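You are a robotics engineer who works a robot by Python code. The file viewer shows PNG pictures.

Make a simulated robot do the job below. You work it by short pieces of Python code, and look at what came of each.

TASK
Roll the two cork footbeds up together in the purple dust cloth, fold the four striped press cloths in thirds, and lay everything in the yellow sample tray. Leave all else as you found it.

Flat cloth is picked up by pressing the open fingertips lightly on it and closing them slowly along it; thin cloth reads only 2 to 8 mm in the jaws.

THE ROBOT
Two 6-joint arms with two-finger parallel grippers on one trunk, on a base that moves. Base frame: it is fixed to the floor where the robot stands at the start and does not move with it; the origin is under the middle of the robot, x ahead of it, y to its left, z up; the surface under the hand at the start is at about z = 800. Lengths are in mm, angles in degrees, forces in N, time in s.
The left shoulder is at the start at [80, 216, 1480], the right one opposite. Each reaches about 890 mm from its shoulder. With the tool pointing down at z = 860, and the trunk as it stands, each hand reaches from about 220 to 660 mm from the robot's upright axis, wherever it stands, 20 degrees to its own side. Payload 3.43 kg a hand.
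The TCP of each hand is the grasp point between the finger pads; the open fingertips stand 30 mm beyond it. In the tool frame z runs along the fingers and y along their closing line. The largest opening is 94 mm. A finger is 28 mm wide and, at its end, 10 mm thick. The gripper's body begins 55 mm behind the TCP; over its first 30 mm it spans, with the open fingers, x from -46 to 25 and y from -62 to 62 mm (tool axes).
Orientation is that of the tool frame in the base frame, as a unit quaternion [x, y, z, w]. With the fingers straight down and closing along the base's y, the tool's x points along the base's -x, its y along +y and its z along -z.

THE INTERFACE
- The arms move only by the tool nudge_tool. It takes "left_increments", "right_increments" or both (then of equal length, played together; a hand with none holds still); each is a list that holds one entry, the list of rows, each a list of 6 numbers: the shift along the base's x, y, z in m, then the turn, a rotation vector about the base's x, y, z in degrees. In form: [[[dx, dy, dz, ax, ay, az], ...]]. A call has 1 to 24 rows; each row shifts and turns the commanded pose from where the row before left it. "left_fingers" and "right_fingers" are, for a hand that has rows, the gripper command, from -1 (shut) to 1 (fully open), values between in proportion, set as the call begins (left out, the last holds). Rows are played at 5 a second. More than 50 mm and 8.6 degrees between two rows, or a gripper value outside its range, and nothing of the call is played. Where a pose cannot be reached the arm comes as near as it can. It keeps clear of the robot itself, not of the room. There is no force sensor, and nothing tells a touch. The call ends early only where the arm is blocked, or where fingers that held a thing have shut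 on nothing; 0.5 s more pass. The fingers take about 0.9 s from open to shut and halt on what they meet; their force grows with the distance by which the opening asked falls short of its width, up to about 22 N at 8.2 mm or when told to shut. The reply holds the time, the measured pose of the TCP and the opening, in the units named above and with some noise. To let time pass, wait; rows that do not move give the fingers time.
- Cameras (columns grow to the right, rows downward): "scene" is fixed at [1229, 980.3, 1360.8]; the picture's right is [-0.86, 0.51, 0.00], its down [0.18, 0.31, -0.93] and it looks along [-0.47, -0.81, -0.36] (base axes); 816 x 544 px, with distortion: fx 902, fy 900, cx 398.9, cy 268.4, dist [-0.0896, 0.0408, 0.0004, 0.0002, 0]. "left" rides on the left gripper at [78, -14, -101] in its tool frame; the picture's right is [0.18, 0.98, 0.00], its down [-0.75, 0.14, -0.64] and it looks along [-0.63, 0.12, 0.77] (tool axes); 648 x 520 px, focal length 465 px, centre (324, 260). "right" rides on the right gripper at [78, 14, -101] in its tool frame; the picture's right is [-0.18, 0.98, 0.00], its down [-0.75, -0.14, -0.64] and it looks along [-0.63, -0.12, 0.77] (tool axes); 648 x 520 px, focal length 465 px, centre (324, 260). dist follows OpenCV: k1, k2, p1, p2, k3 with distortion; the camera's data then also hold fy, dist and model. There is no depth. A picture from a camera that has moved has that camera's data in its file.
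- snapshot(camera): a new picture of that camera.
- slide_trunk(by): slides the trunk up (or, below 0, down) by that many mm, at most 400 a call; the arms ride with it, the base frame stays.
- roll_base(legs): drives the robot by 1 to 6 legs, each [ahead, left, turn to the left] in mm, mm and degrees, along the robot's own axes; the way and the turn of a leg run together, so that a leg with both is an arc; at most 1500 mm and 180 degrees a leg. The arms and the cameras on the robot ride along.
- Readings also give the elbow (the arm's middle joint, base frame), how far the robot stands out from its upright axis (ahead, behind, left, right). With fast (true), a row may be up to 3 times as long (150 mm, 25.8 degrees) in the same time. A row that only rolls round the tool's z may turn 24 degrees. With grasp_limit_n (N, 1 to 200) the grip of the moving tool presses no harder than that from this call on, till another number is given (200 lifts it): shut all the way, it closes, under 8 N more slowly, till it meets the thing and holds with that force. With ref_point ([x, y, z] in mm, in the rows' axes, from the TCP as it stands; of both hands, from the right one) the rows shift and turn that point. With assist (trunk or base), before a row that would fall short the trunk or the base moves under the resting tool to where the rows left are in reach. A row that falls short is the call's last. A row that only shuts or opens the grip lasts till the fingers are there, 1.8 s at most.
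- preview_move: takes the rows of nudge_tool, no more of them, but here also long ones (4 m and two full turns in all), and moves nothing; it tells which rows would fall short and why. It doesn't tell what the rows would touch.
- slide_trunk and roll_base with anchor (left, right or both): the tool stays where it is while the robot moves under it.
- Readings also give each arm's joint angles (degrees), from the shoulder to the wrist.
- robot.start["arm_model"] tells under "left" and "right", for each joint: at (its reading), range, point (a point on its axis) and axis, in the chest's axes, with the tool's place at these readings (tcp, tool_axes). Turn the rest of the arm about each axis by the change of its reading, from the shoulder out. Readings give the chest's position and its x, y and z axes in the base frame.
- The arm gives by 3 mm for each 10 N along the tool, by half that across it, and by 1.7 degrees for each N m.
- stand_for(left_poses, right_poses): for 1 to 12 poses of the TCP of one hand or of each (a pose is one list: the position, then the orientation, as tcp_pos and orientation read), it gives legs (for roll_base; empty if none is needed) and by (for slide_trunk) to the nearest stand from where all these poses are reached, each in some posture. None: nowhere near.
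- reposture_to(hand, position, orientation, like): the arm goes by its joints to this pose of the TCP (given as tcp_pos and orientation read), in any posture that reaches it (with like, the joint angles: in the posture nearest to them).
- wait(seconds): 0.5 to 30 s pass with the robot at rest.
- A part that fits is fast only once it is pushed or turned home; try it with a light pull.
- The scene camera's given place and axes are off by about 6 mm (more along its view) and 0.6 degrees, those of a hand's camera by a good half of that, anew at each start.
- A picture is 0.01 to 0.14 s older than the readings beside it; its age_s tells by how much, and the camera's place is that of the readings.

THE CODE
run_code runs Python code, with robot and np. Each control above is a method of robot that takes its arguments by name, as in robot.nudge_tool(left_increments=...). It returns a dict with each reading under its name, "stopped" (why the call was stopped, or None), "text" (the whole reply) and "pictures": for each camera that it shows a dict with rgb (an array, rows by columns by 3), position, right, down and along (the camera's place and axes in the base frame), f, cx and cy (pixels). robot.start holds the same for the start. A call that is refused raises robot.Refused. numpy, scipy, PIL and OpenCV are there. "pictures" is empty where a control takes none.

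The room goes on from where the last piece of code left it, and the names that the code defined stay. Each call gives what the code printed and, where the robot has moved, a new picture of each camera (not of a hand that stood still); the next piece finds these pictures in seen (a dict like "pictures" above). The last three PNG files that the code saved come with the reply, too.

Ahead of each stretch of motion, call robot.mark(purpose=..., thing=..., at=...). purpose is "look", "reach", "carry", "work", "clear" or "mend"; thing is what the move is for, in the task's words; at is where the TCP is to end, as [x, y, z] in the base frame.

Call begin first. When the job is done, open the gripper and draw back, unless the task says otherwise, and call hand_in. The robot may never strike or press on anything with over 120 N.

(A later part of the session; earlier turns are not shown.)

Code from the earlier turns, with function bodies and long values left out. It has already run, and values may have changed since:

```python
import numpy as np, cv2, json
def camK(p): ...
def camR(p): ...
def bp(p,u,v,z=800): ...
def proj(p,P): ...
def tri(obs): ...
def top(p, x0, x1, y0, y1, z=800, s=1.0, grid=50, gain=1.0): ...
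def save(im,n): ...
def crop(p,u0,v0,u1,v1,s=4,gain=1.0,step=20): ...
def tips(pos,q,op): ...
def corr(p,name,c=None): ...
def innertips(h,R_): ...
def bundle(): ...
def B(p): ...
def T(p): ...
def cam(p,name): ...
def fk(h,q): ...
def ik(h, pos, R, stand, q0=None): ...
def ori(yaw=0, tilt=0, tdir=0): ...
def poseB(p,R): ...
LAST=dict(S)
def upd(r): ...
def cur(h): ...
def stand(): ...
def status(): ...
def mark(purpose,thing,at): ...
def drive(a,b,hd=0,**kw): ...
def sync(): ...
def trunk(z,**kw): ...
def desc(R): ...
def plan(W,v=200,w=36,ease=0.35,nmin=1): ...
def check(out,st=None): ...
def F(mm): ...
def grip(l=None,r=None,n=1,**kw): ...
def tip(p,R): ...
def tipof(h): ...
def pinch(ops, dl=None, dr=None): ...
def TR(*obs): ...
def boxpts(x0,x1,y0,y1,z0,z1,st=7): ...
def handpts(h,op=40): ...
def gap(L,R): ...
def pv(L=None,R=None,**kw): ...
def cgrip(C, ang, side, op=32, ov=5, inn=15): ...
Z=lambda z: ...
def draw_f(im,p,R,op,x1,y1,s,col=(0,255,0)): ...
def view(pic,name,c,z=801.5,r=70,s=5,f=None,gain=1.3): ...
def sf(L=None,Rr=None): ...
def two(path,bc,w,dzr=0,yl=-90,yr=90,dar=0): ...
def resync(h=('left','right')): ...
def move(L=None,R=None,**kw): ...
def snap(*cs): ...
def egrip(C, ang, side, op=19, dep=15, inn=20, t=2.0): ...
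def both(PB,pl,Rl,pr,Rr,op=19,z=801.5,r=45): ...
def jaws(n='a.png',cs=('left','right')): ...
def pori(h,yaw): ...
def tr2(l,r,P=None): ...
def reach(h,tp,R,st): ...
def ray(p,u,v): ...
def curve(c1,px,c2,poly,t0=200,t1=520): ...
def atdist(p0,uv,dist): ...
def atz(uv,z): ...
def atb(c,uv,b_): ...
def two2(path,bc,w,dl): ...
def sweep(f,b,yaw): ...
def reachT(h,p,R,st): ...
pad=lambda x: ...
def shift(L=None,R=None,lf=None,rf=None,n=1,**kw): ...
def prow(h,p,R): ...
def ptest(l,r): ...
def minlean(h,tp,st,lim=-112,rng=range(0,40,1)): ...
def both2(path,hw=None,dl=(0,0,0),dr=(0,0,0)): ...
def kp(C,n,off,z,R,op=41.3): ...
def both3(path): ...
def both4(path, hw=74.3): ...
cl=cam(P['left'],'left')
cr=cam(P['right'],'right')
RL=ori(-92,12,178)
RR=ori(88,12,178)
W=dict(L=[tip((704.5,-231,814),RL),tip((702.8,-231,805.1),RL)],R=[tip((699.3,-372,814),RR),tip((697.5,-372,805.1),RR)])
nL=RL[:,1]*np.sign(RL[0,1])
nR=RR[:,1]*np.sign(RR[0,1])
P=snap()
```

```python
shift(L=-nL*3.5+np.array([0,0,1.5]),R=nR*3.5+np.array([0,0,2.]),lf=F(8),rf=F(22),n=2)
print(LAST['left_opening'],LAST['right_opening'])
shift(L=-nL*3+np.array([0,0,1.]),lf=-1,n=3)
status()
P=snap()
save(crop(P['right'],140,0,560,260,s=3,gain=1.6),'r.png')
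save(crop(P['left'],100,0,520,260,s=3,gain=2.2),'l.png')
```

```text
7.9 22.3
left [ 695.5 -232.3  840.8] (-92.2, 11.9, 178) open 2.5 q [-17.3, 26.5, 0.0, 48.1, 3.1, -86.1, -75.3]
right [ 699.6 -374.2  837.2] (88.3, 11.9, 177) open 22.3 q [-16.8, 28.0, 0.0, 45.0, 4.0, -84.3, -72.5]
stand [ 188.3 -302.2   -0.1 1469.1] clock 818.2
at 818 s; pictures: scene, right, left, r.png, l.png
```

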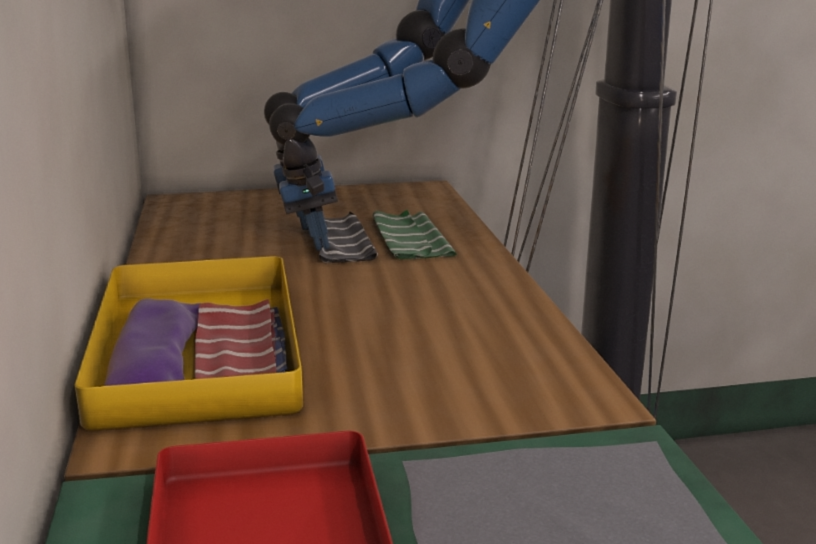

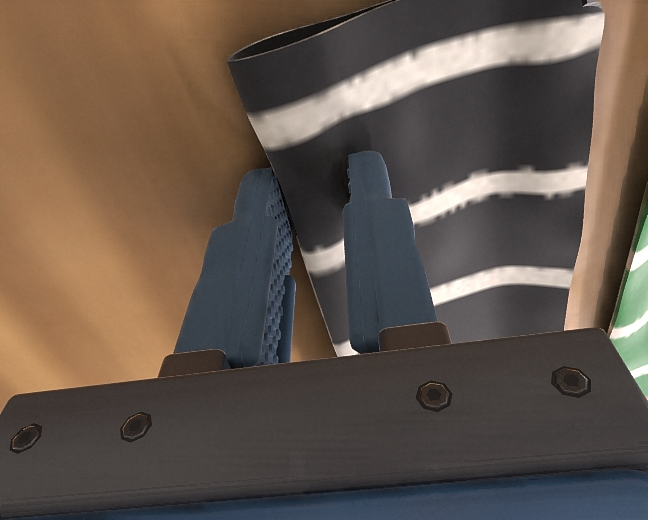

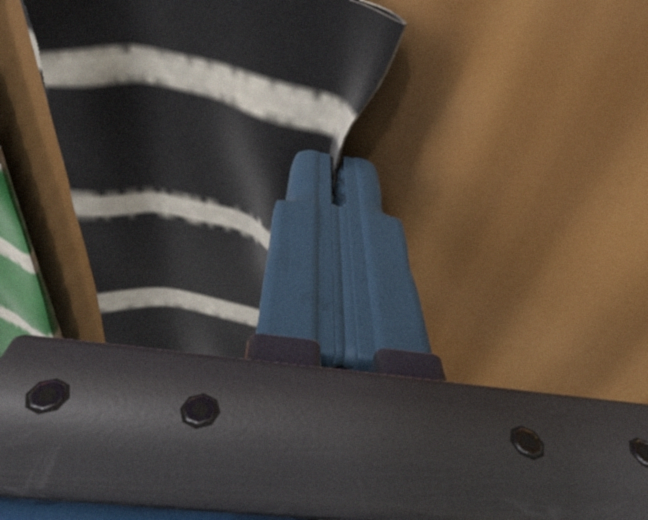

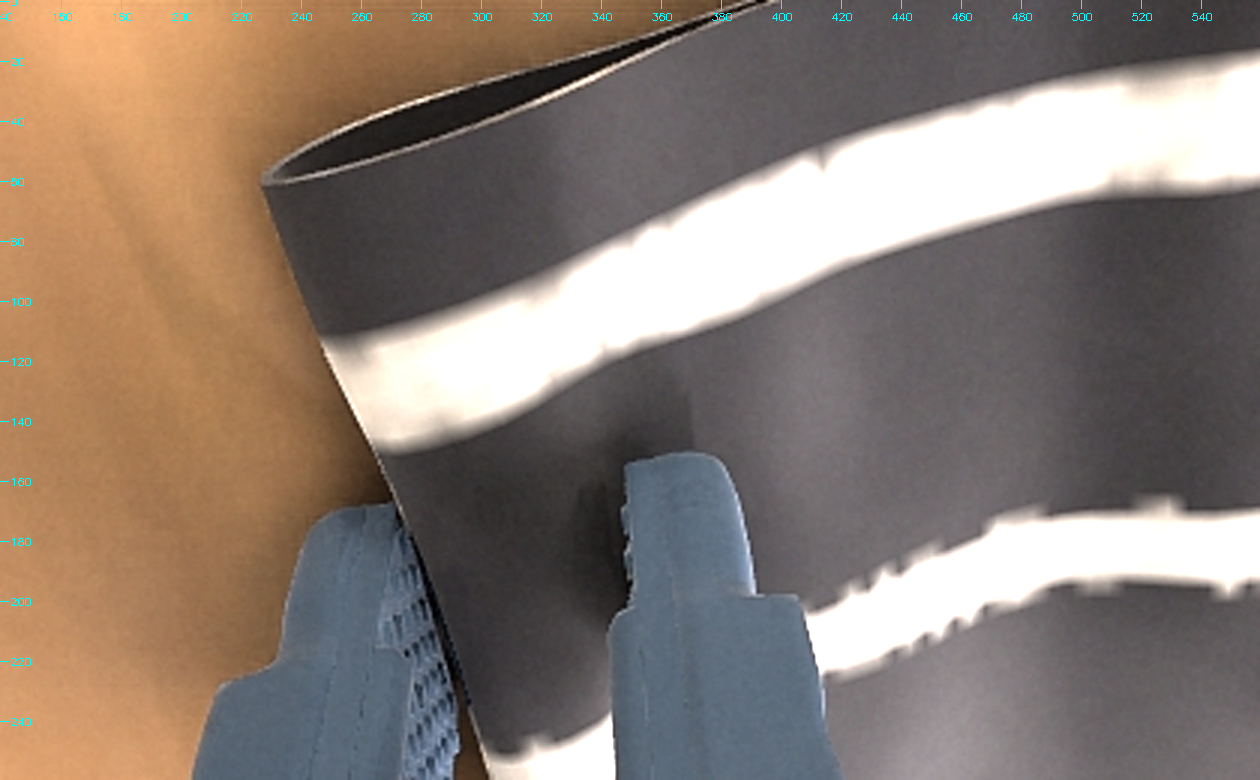

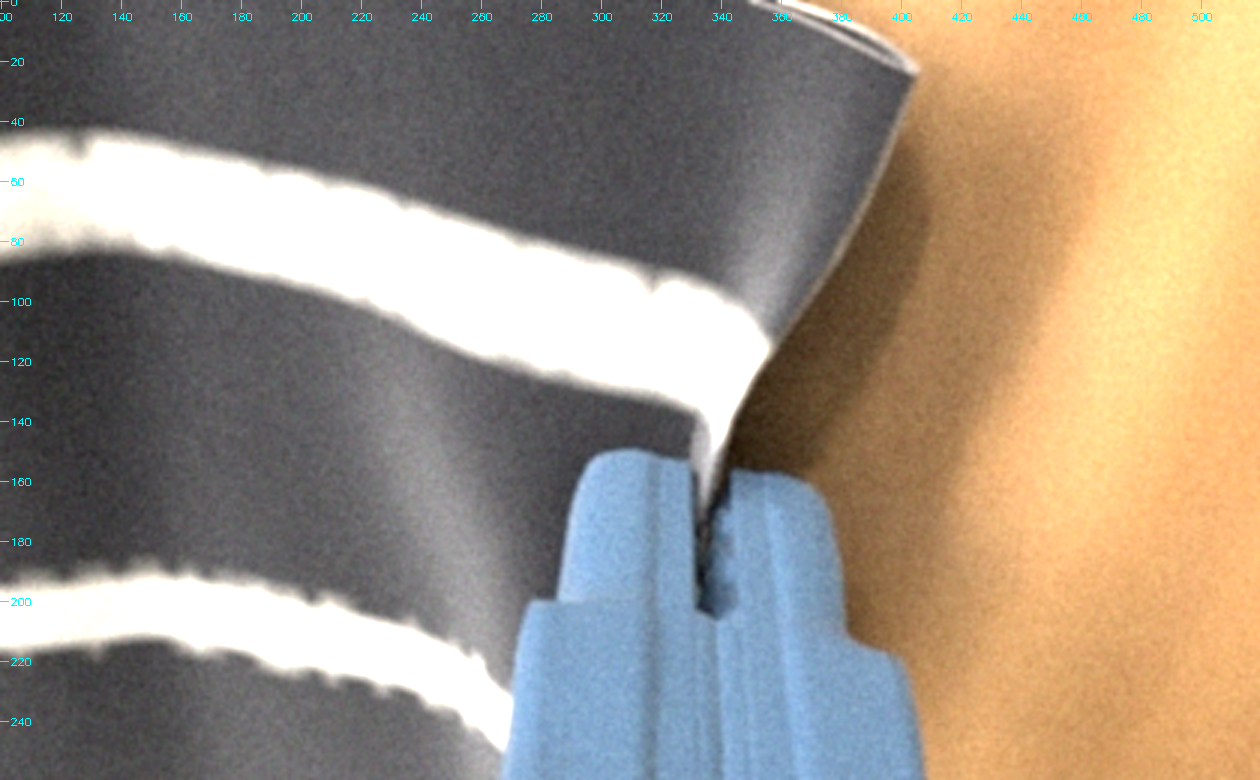

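```python
shift(R=(3.6,0,3.),rf=F(17),n=2)
shift(R=(0,0,-5.7),n=2)
P0=snap('right')
shift(R=-nR*2.5+np.array([0,0,0.5]),rf=F(12),n=2)
print(LAST['right_opening'])
P=snap('right')
save(np.vstack([crop(P0['right'],180,20,460,260,s=3,gain=1.6),crop(P['right'],180,20,460,260,s=3,gain=1.6)]),'r.png')
```

```text
11.2
at 821 s; pictures: scene, right, r.png
```

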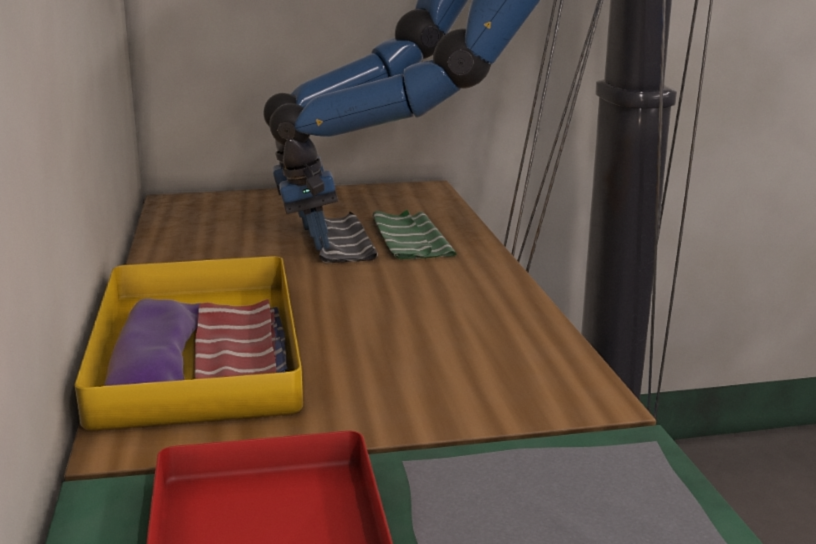

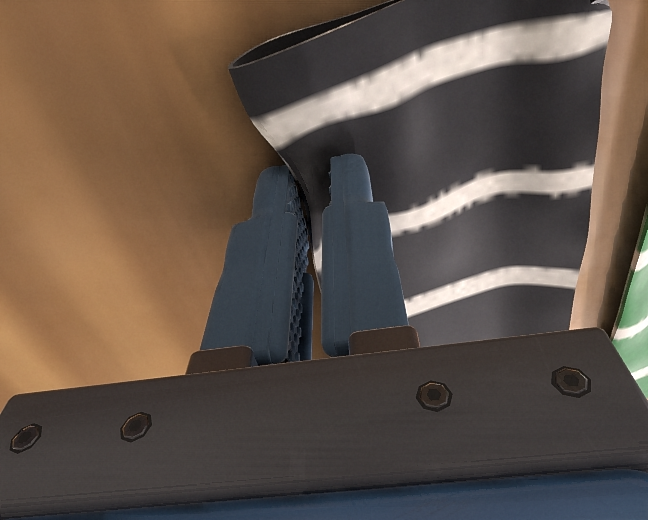

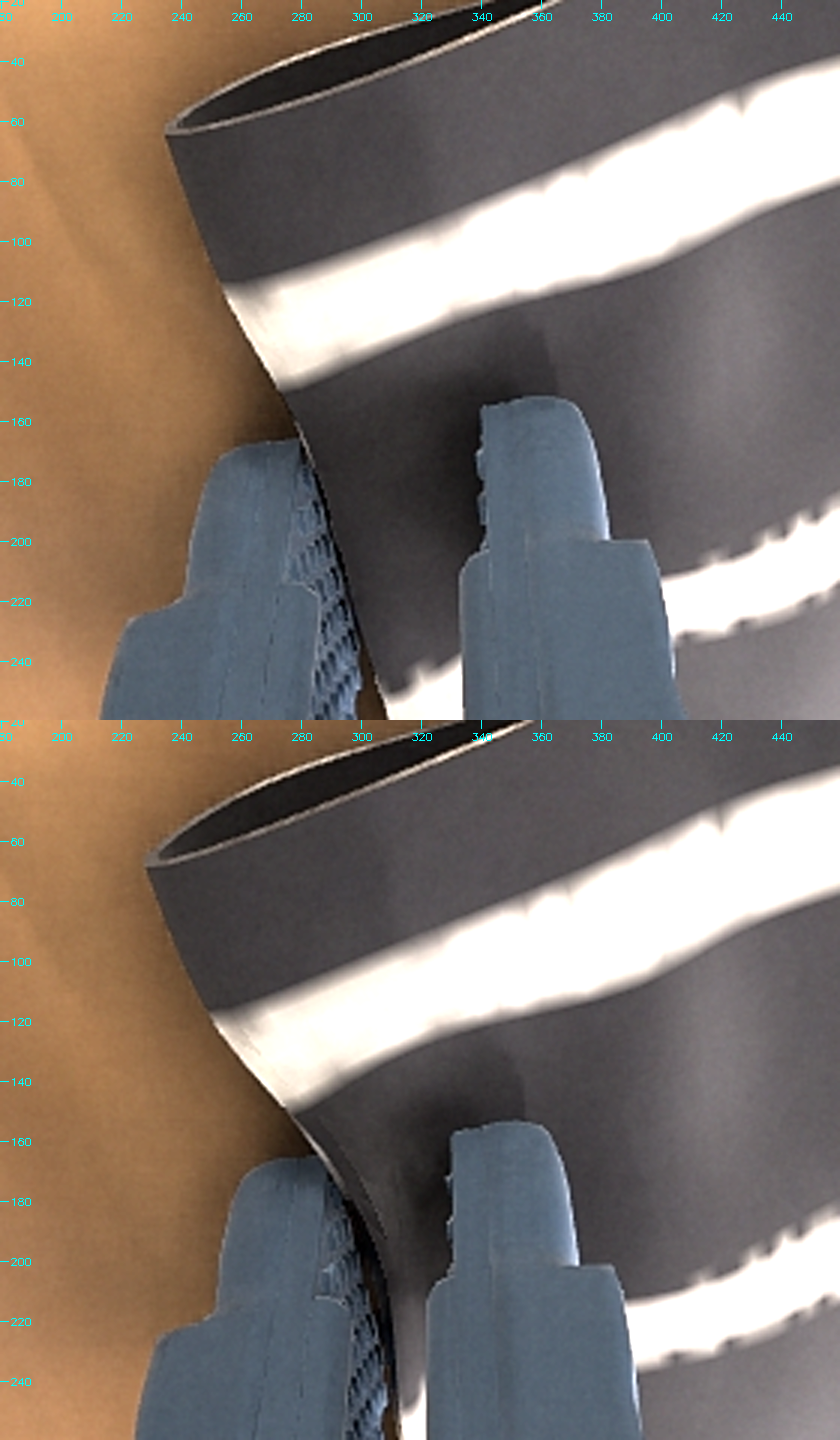

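```python
shift(R=-nR*4.5+np.array([0,0,1.5]),rf=-1,n=3)
status()
P=snap()
save(crop(P['right'],180,20,460,260,s=3,gain=1.6),'r.png')
save(crop(P['scene'],280,170,480,290,s=6,gain=1.5),'s.png')
```

```text
left [ 695.4 -232.4  840.7] (-92.2, 11.9, 178) open 2.5 q [-17.3, 26.5, 0.0, 48.1, 3.1, -86.1, -75.3]
right [ 696.6 -373.9  838.5] (87.8, 12.0, 177) open 2.2 q [-16.8, 27.1, 0.0, 46.7, 4.1, -85.1, -71.9]
stand [ 188.1 -302.2   -0.1 1469.1] clock 821.8
at 822 s; pictures: scene, right, r.png, s.png
```

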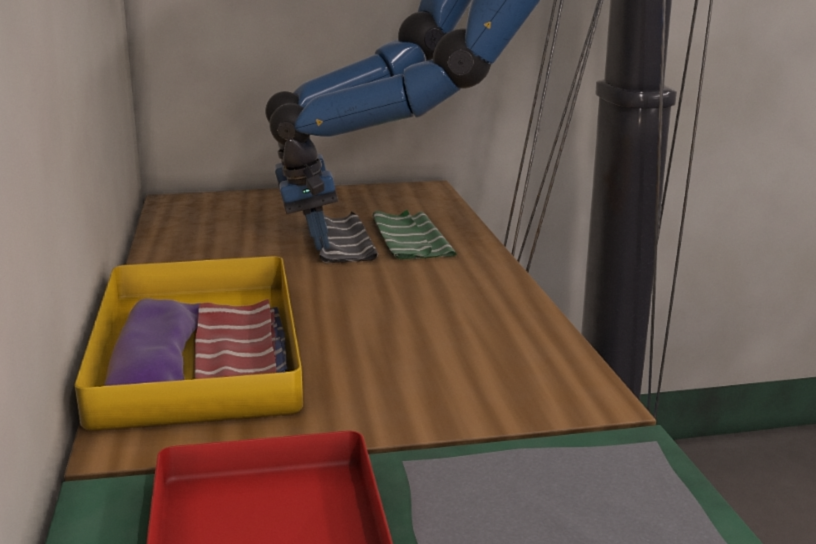

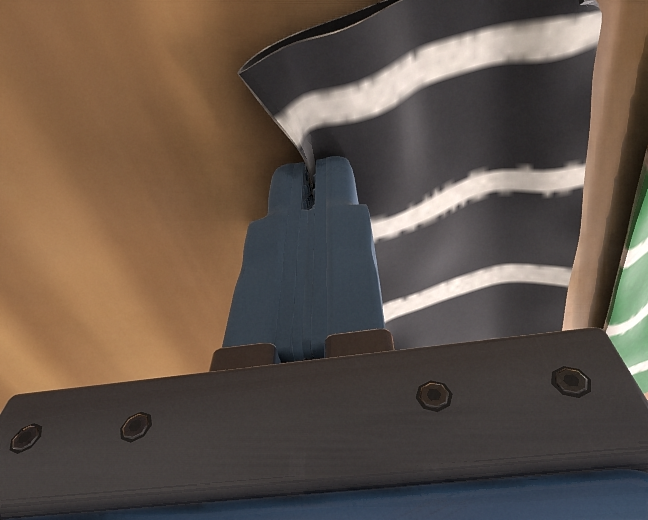

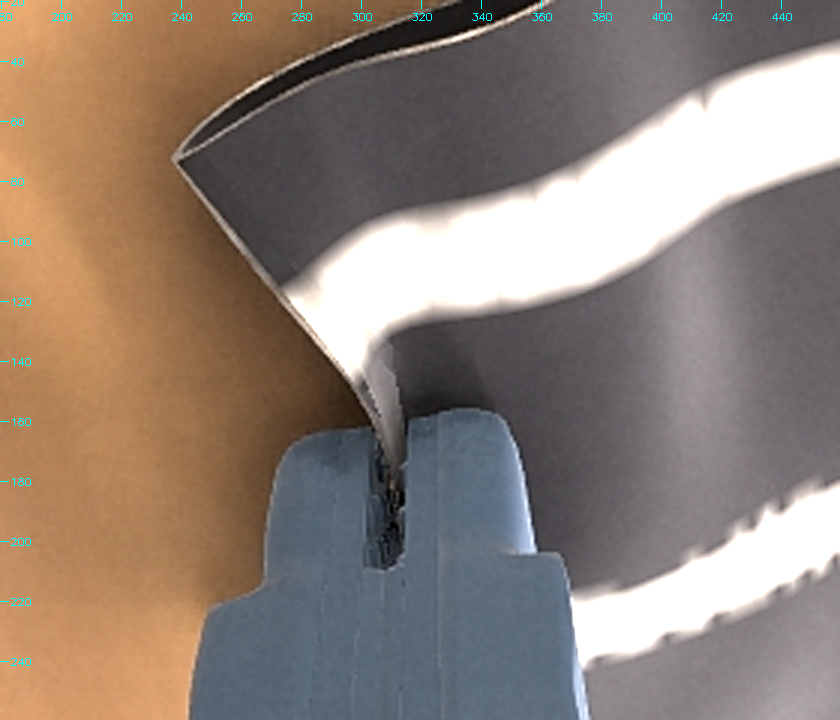

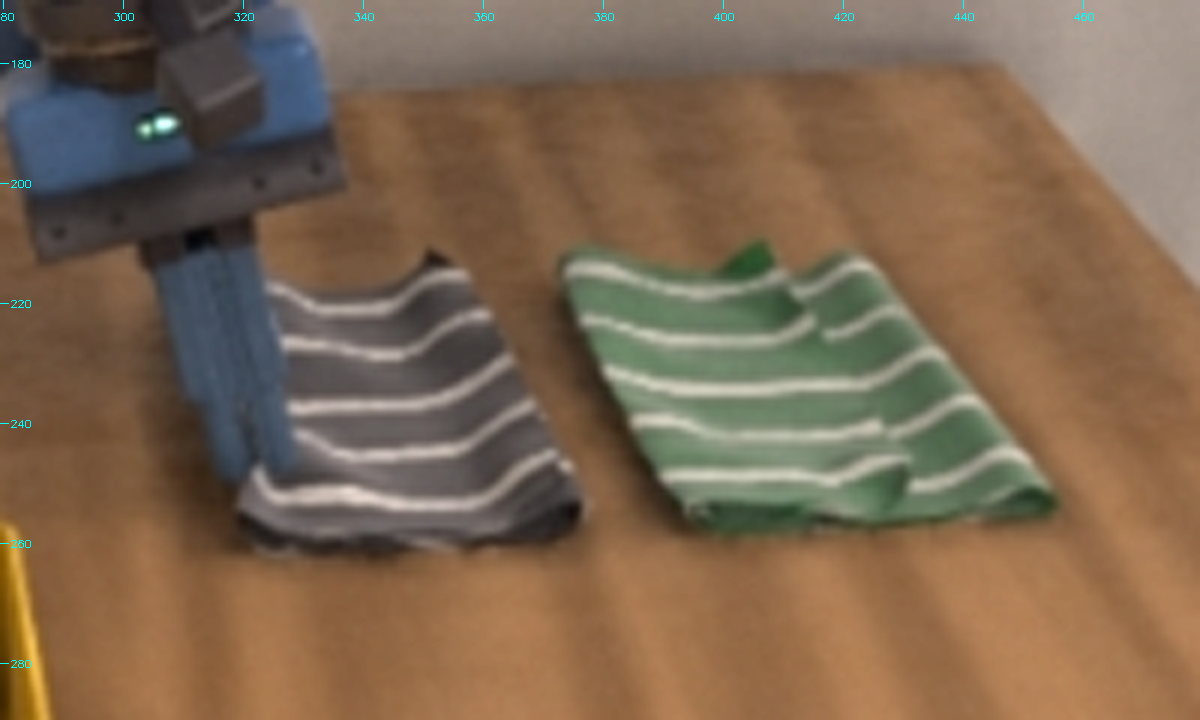

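```python
mark('carry','black striped press cloth',(808,150,855))
W=both3([(689,-302,860,-5,70.6),(690,-302,950,6,70.6),(694,-302,1060,19,70.6)])
pv(**W)
move(**W,v=110)
P=snap()
save(crop(P['scene'],260,60,440,290,s=5,gain=1.6),'s.png')
```

```text
rows 9 gaps [40, 41, 41, 41, 41, 41, 41, 41, 41, 41] 41
min b {'left': -283, 'right': -474}
every row is in reach
left at [ 683.7 -233.7 1088.8] err [-0.5 -2.3  0.4] (-90.0, 19.0, 1) open 2.2
right at [ 684.2 -374.8 1088.5] err [-0.  -2.2  0.1] (90.3, 18.9, 0) open 2.2
at 826 s; pictures: scene, right, left, s.png
```

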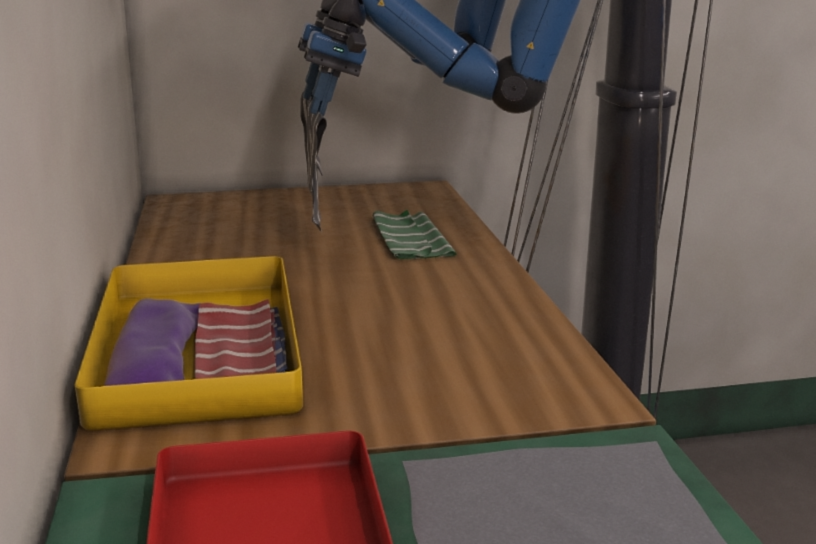

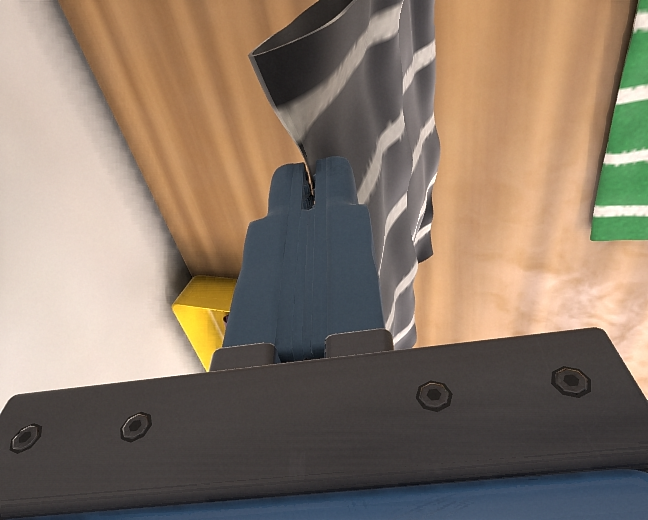

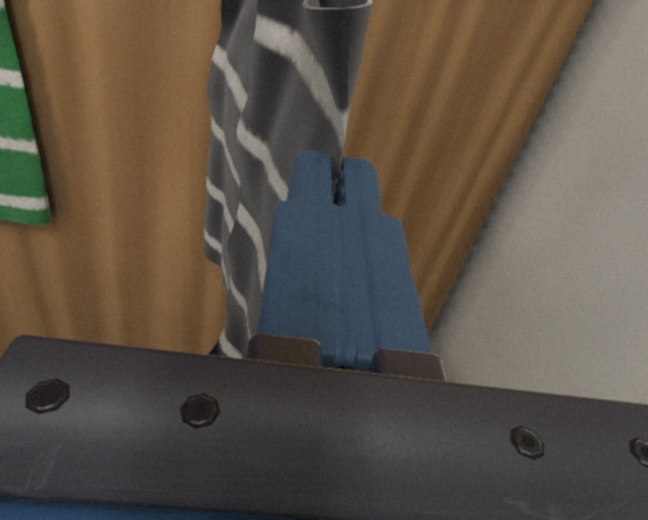

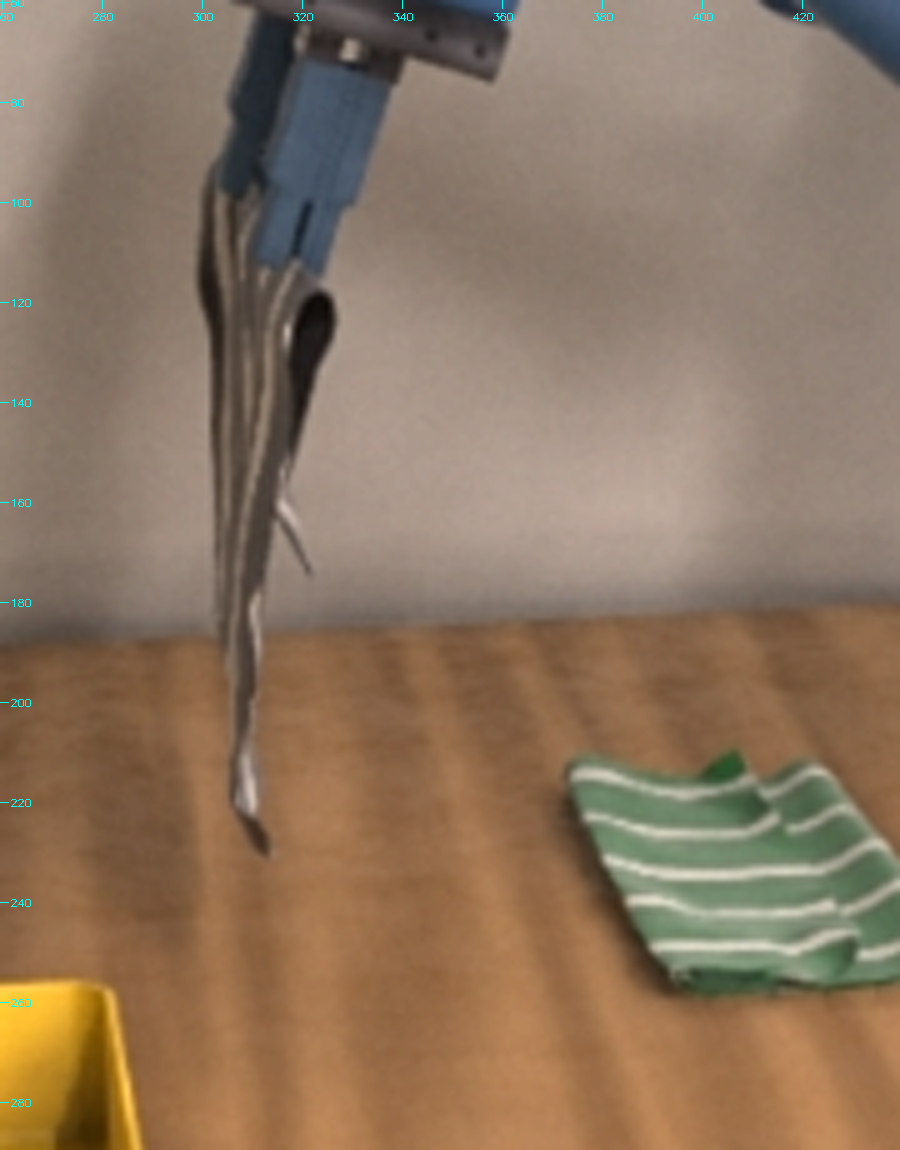

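```python
c=cam(P['scene'],'scene')
for nm,u,v,b in [('L bottom',313.5,231,-183),('L short',322,175,-183),('R bottom',304,188,-425)]: print(nm,atb(c,(u,v),b).round(1))
r=drive(190,80,0); print(r['stopped']); status()
P=snap()
save(crop(P['scene'],280,130,420,380,s=5,gain=1.6,step=10),'s.png')
```

```text
L bottom [ 707.4 -183.   859.6]
L short [ 689.2 -183.   960.5]
R bottom [ 704.1 -425.   871.3]
None
left [ 682.8  159.3 1088.3] (-89.4, 18.8, 1) open 2.2 q [-22.7, 10.7, 0.0, 116.6, -7.8, -109.7, -70.8]
right [ 683.9   17.7 1088.3] (90.8, 19.0, 1) open 2.2 q [-22.3, 10.5, 0.0, 116.8, -7.2, -109.4, -71.6]
stand [ 187.7   86.5    0.4 1469.1] clock 830.0
at 830 s; pictures: scene, right, left, s.png
```

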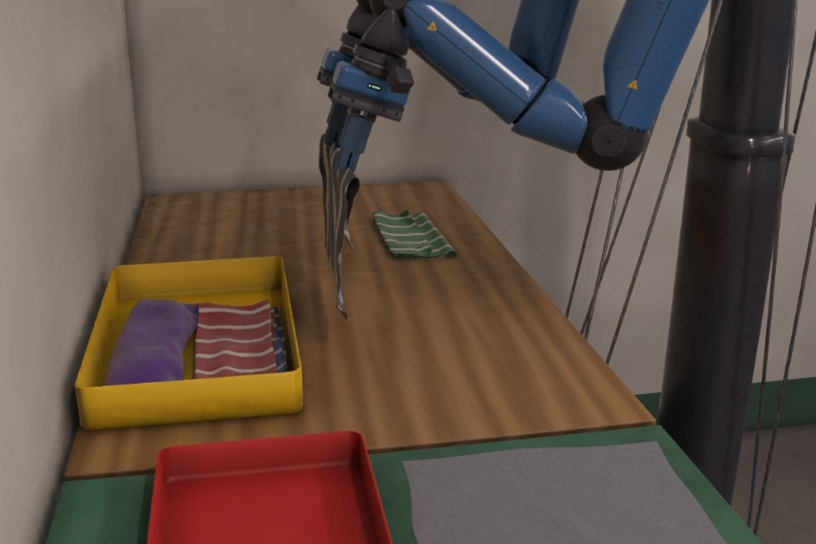

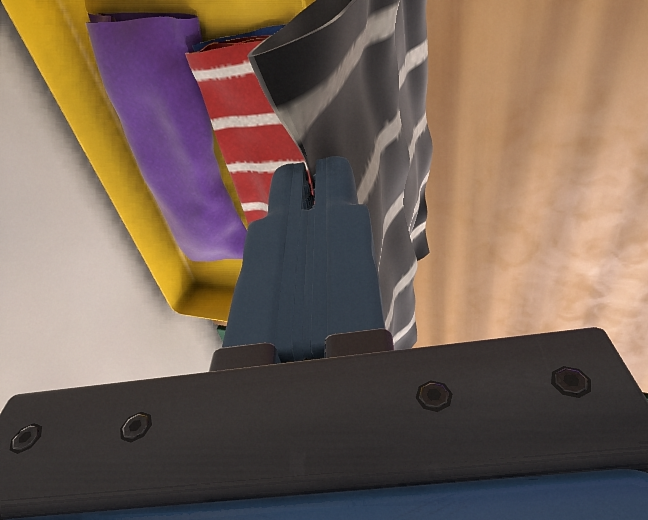

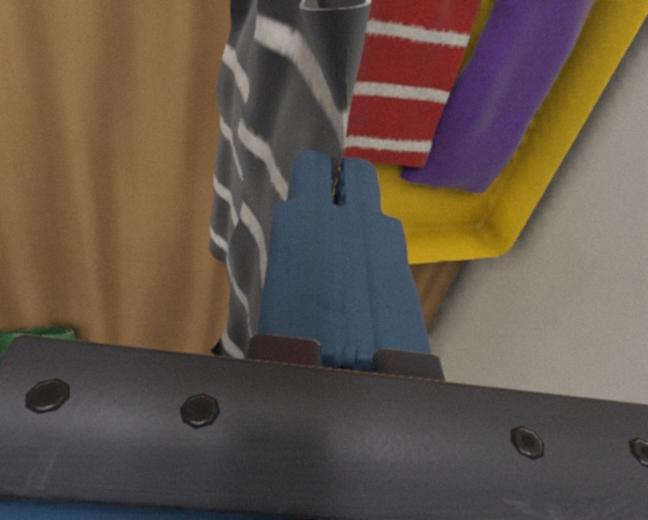

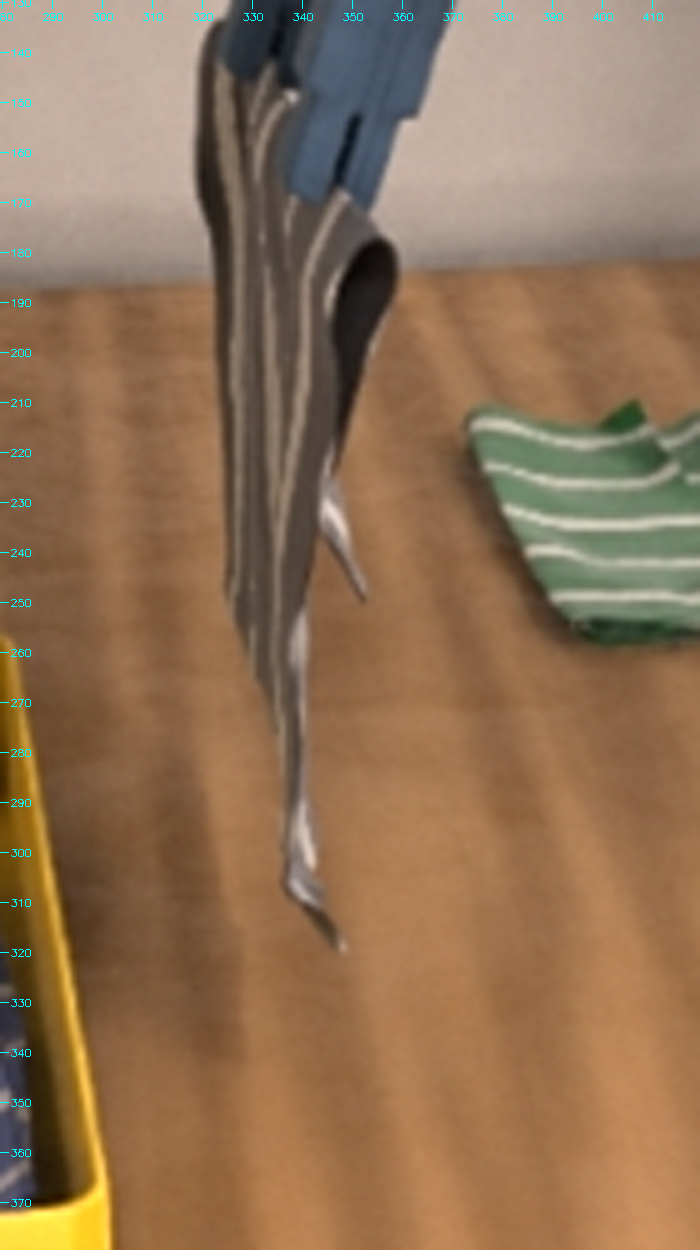

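```python
c=cam(P['scene'],'scene'); cl=cam(P['left'],'left'); cr=cam(P['right'],'right')
for nm,u,v,b in [('L bottom',348.5,320,209),('L short',352.5,250,209),('L apex',355,177,209),('L knee',337,306,185),('R bottom',325,250,-32)]: print(nm,atb(c,(u,v),b).round(1))
TR((P,'scene',348.5,320),(P,'right',422,260))
# the stack: top of red along its near and far edges
for nm,o in [('red near R',((P,'scene',268,303),(P,'left',349,143))),('red far R',((P,'scene',198.5,310),(P,'left',431,147))),('red far R corner',((P,'scene',199,303),(P,'right',186,53)))]:
    print(nm,end=' '); TR(*o)
st=stand()
for tp in [(735,1105),(784,1125)]:
    print(tp,[ (lambda r:(r[0] if r else None))(minlean(h,(tp[0],b,tp[1]),st)) for h,b in(('left',221),('right',80))])
```

```text
L bottom [695.3 209.  859. ]
L short [687.7 209.  960. ]
L apex [ 682.5  209.  1059.6]
L knee [708.  185.  870.7]
R bottom [702.  -32.  876.5]
[699.4 216.8 862.9] [array([-2.3, -0.1]), array([3.5, 0.5])]
red near R [804.5  67.  836.9] [array([-3.5, -2.2]), array([-6.2, -3.6])]
red far R [903.8  56.9 825.8] [array([-0.3, -0.3]), array([-0.6, -0.4])]
red far R corner [902.3  36.1 827.6] [array([0.4, 0.3]), array([-0.9,  0.1])]
(735, 1105) [23, 21]
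(784, 1125) [22, 20]
at 830 s; pictures: none, as the robot has not moved
```

```python
W=both3([(735,120,1100,23,70.6),(797,154,1124,21,70.6)])
pv(**W)
move(**W,v=110)
trunk(1375)
status()
P=snap()
save(crop(P['scene'],130,100,400,430,s=3,gain=1.3),'s.png')
```

```text
rows 6 gaps [41, 41, 41, 41, 41, 41, 41] 41
min b {'left': 108, 'right': -85}
every row is in reach
left at [ 785.9  223.7 1152.6] err [-0.4 -0.9  0.6] (-90.0, 21.3, 0) open 2.2
right at [ 786.3   81.9 1152.1] err [ 0.1 -1.5  0.1] (89.8, 21.0, 0) open 2.2
left [ 786.1  223.4 1058.6] (-90.0, 21.1, 0) open 2.2 q [-10.3, 25.9, 0.0, 106.0, -4.0, -111.1, -82.2]
right [ 786.3   81.7 1058.3] (89.9, 21.0, 0) open 2.2 q [-25.2, 31.1, 0.0, 96.8, -9.6, -108.6, -68.9]
stand [ 187.6   84.8    0.3 1374.9] clock 834.0
at 835 s; pictures: scene, right, left, s.png
```

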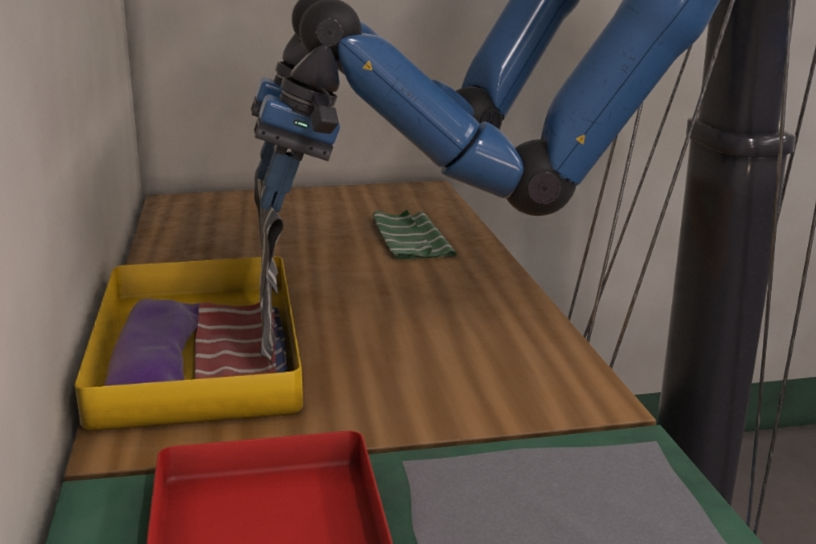

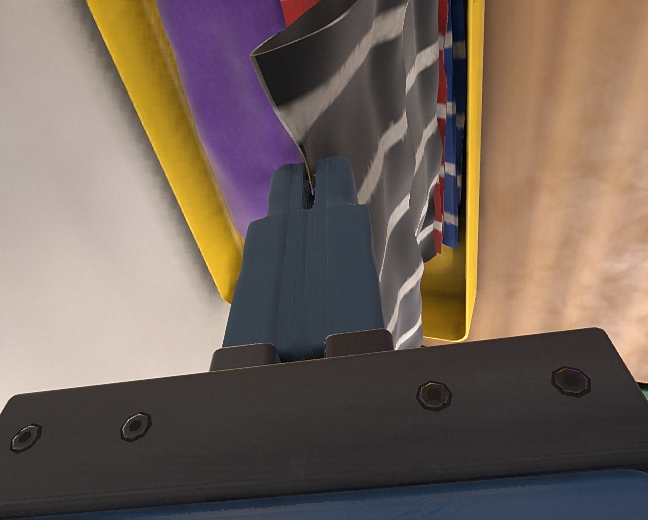

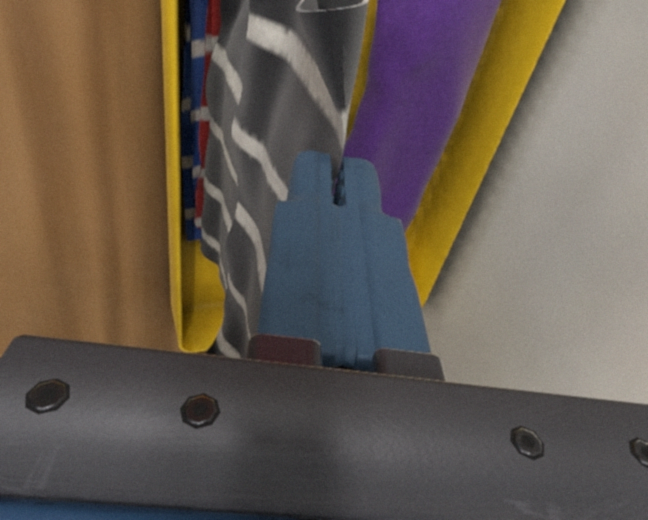

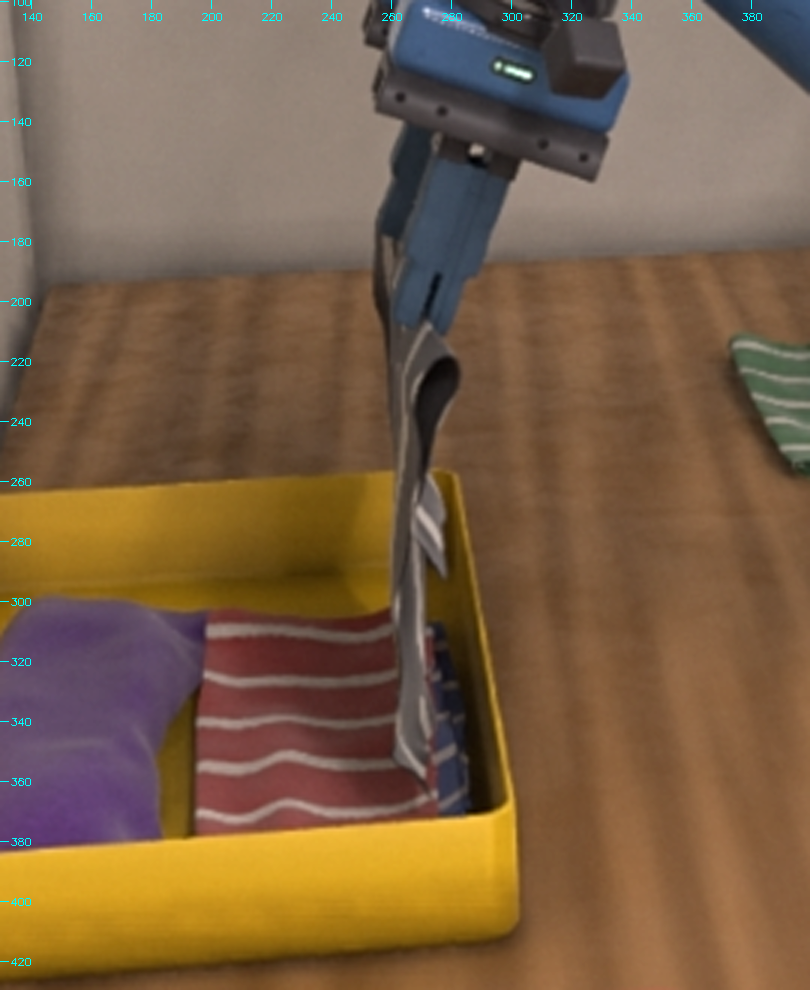

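```python
mark('work','black striped press cloth',(893,154,952))
W=both3([(799,154,1011,20,70.6),(850,154,967,15,70.6),(898,154,924,11,70.6)])
pv(**W)
move(**W,v=80)
P=snap()
save(crop(P['scene'],130,200,340,430,s=4,gain=1.5),'s.png')
```

```text
rows 6 gaps [41, 41, 41, 41, 41, 41, 41] 41
min b {'left': 173, 'right': -20}
every row is in reach
left at [892.2 224.4 953.2] err [-0.  -0.2 -0.2] (-90.0, 11.2, 1) open 2.2
right at [892.   83.2 952.9] err [-0.3 -0.2 -0.5] (89.8, 11.2, 1) open 2.2
at 838 s; pictures: scene, right, left, s.png
```

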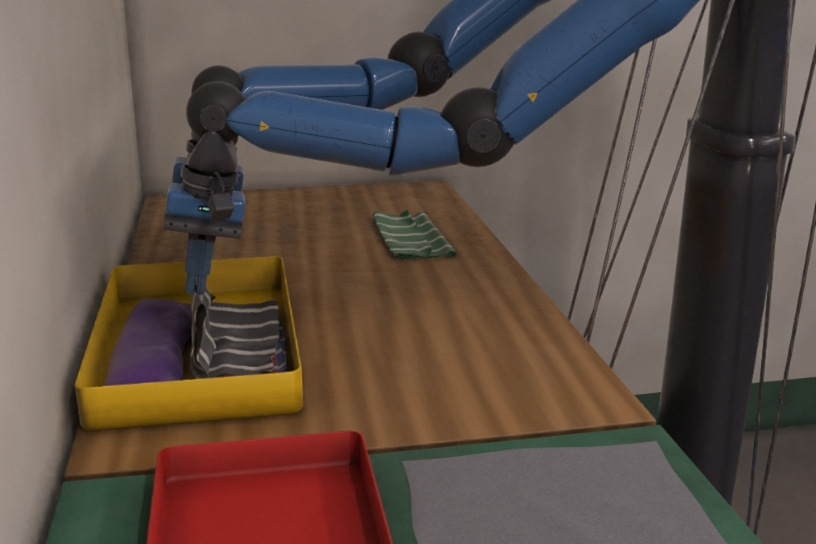

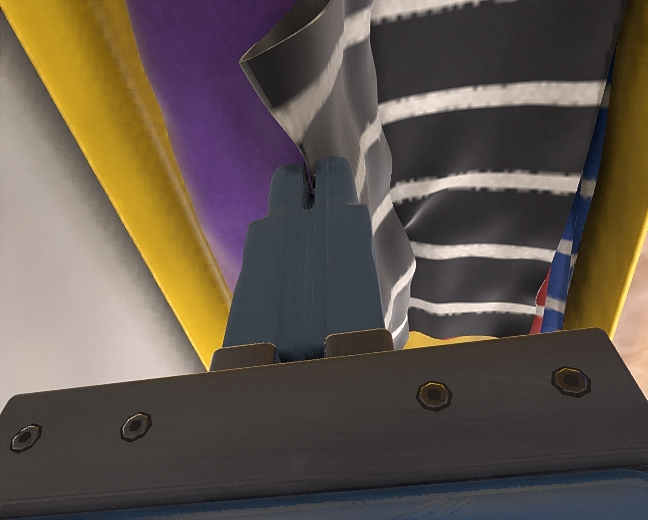

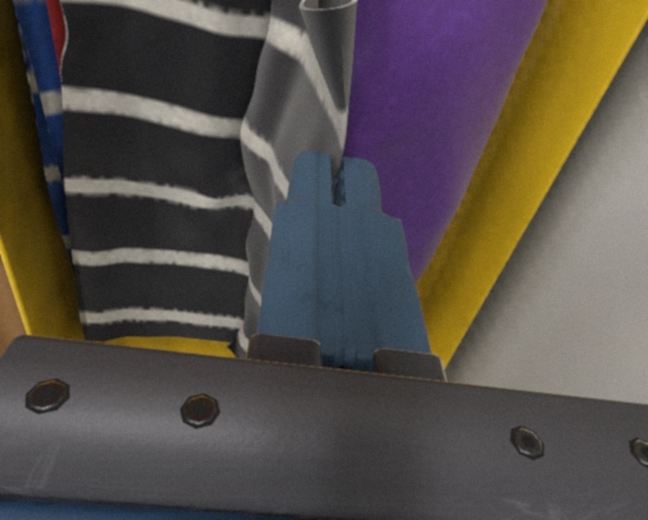

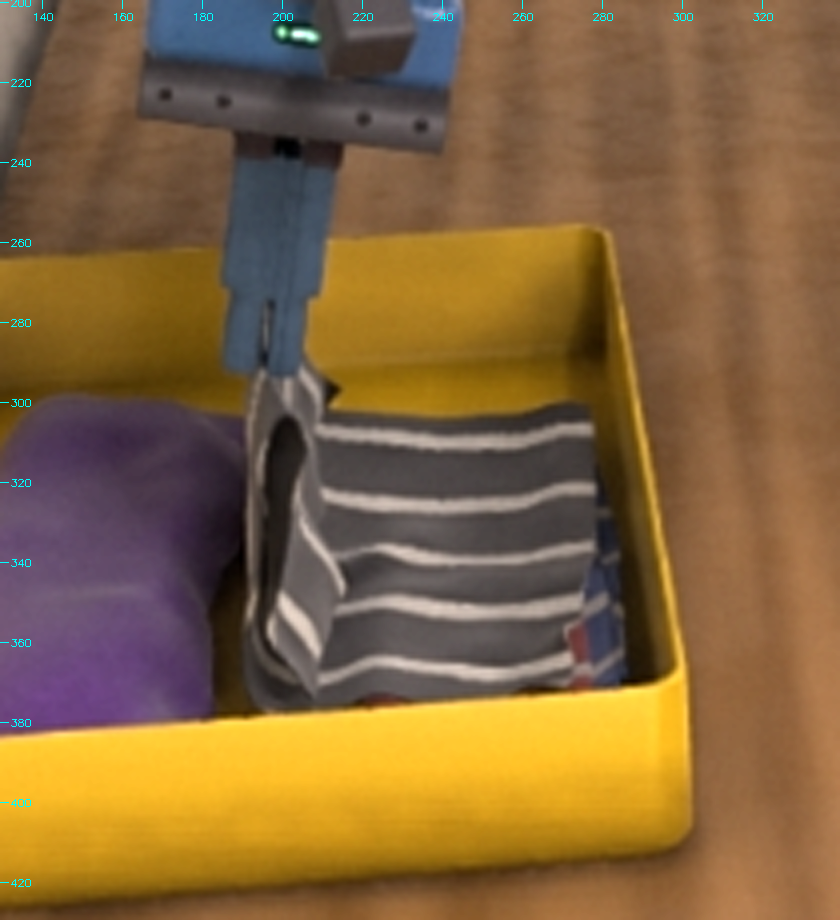

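```python
cl=cam(P['left'],'left'); cr=cam(P['right'],'right'); c=cam(P['scene'],'scene')
for nm,o in [('edge s1',((P,'scene',277.5,307),(P,'left',86,318))),('edge s2',((P,'scene',278,321.5),(P,'left',74,257))),('edge s2',((P,'scene',278,321.5),(P,'right',605,93))),('edge s3',((P,'left',65,185),(P,'right',580,184))),('edge s4',((P,'left',62,98),(P,'right',555,256))),('edge s5',((P,'scene',272,364),(P,'right',537,310))),
   ('flap s4',((P,'scene',215.5,346),(P,'left',243,130))),('flap s4',((P,'right',414,260),(P,'left',243,130))),('flap s3',((P,'right',391,200),(P,'left',253,207))),('flap s5',((P,'scene',209.5,362),(P,'left',268,35))),('flap s5',((P,'scene',209.5,362),(P,'right',407,335))),('flap R corner',((P,'scene',214,297),(P,'left',229,346)))]:
    print(nm,end=' '); TR(*o)
for nm,u,v in [('short corner',208.5,373),('short knee',196,358),('long bulge',191,362),('long low',196,376),('apex',201,304)]: print(nm,atb(c,(u,v),274).round(1))
```

```text
edge s1 [787.5  52.  817.7] [array([-1.4,  0.9]), array([-4.1,  1.8])]
edge s2 [788.8 105.2 817.7] [array([-0.9,  0.5]), array([-2.8,  1. ])]
edge s2 [788.1 103.5 817.4] [array([-0.5,  0.2]), array([ 2. , -0.1])]
edge s3 [791.8 153.1 815. ] [array([-1. ,  0.1]), array([-1. , -0.1])]
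edge s4 [798.4 201.2 817.2] [array([-0.9, -0. ]), array([-0.7, -0.1])]
edge s5 [803.5 245.5 819.8] [array([-0.4,  0.1]), array([0.8, 0.1])]
flap s4 [878.1 200.  831.1] [array([-1.2, -0. ]), array([-3.5, -0.5])]
flap s4 [880.2 196.7 824.4] [array([-0.5,  0. ]), array([-0.6, -0.1])]
flap s3 [889.6 151.  824.7] [array([ 0.5, -0.1]), array([0.5, 0.1])]
flap s5 [885.7 243.7 829.3] [array([-1.3, -0.1]), array([-3.9, -0.8])]
flap s5 [885.6 255.6 835.2] [array([-1.7, -0.1]), array([ 3.1, -0.2])]
flap R corner [879.9  50.4 842. ] [array([-0.5, -0. ]), array([-1.1, -0.1])]
short corner [885.  274.  828.4]
short knee [898.9 274.  851. ]
long bulge [905.6 274.  846. ]
long low [901.  274.  825.5]
apex [886.6 274.  924.7]
at 838 s; pictures: none, as the robot has not moved
```

```python
mark('work','black striped press cloth',(810,154,865))
W=both4([(912,154,928,11,0,1),(888,154,921,11,0,3),(860,154,894,10,0,4),(832,154,861,9,0,4),(815,154,838,7,0,4)],hw=70.6)
pv(**W)
move(**W,v=55)
P=snap()
save(crop(P['scene'],130,200,340,430,s=4,gain=1.5),'s.png')
save(crop(P['right'],0,0,480,220,s=2.7,gain=1.6),'r.png')
save(crop(P['left'],180,0,648,220,s=2.7,gain=2.2),'l.png')
```

```text
rows 6 gaps [41, 41, 41, 41, 41, 41, 41] 41
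min b {'left': 174, 'right': -18}
every row is in reach
left at [815.2 224.5 867.3] err [-0.1 -0.1 -0.5] (-90.0, 7.1, 1) open 2.2
right at [811.3  83.5 867.3] err [-0.   0.1 -0.5] (90.0, 6.9, 0) open 2.2
at 842 s; pictures: scene, right, left, s.png, r.png, l.png
```

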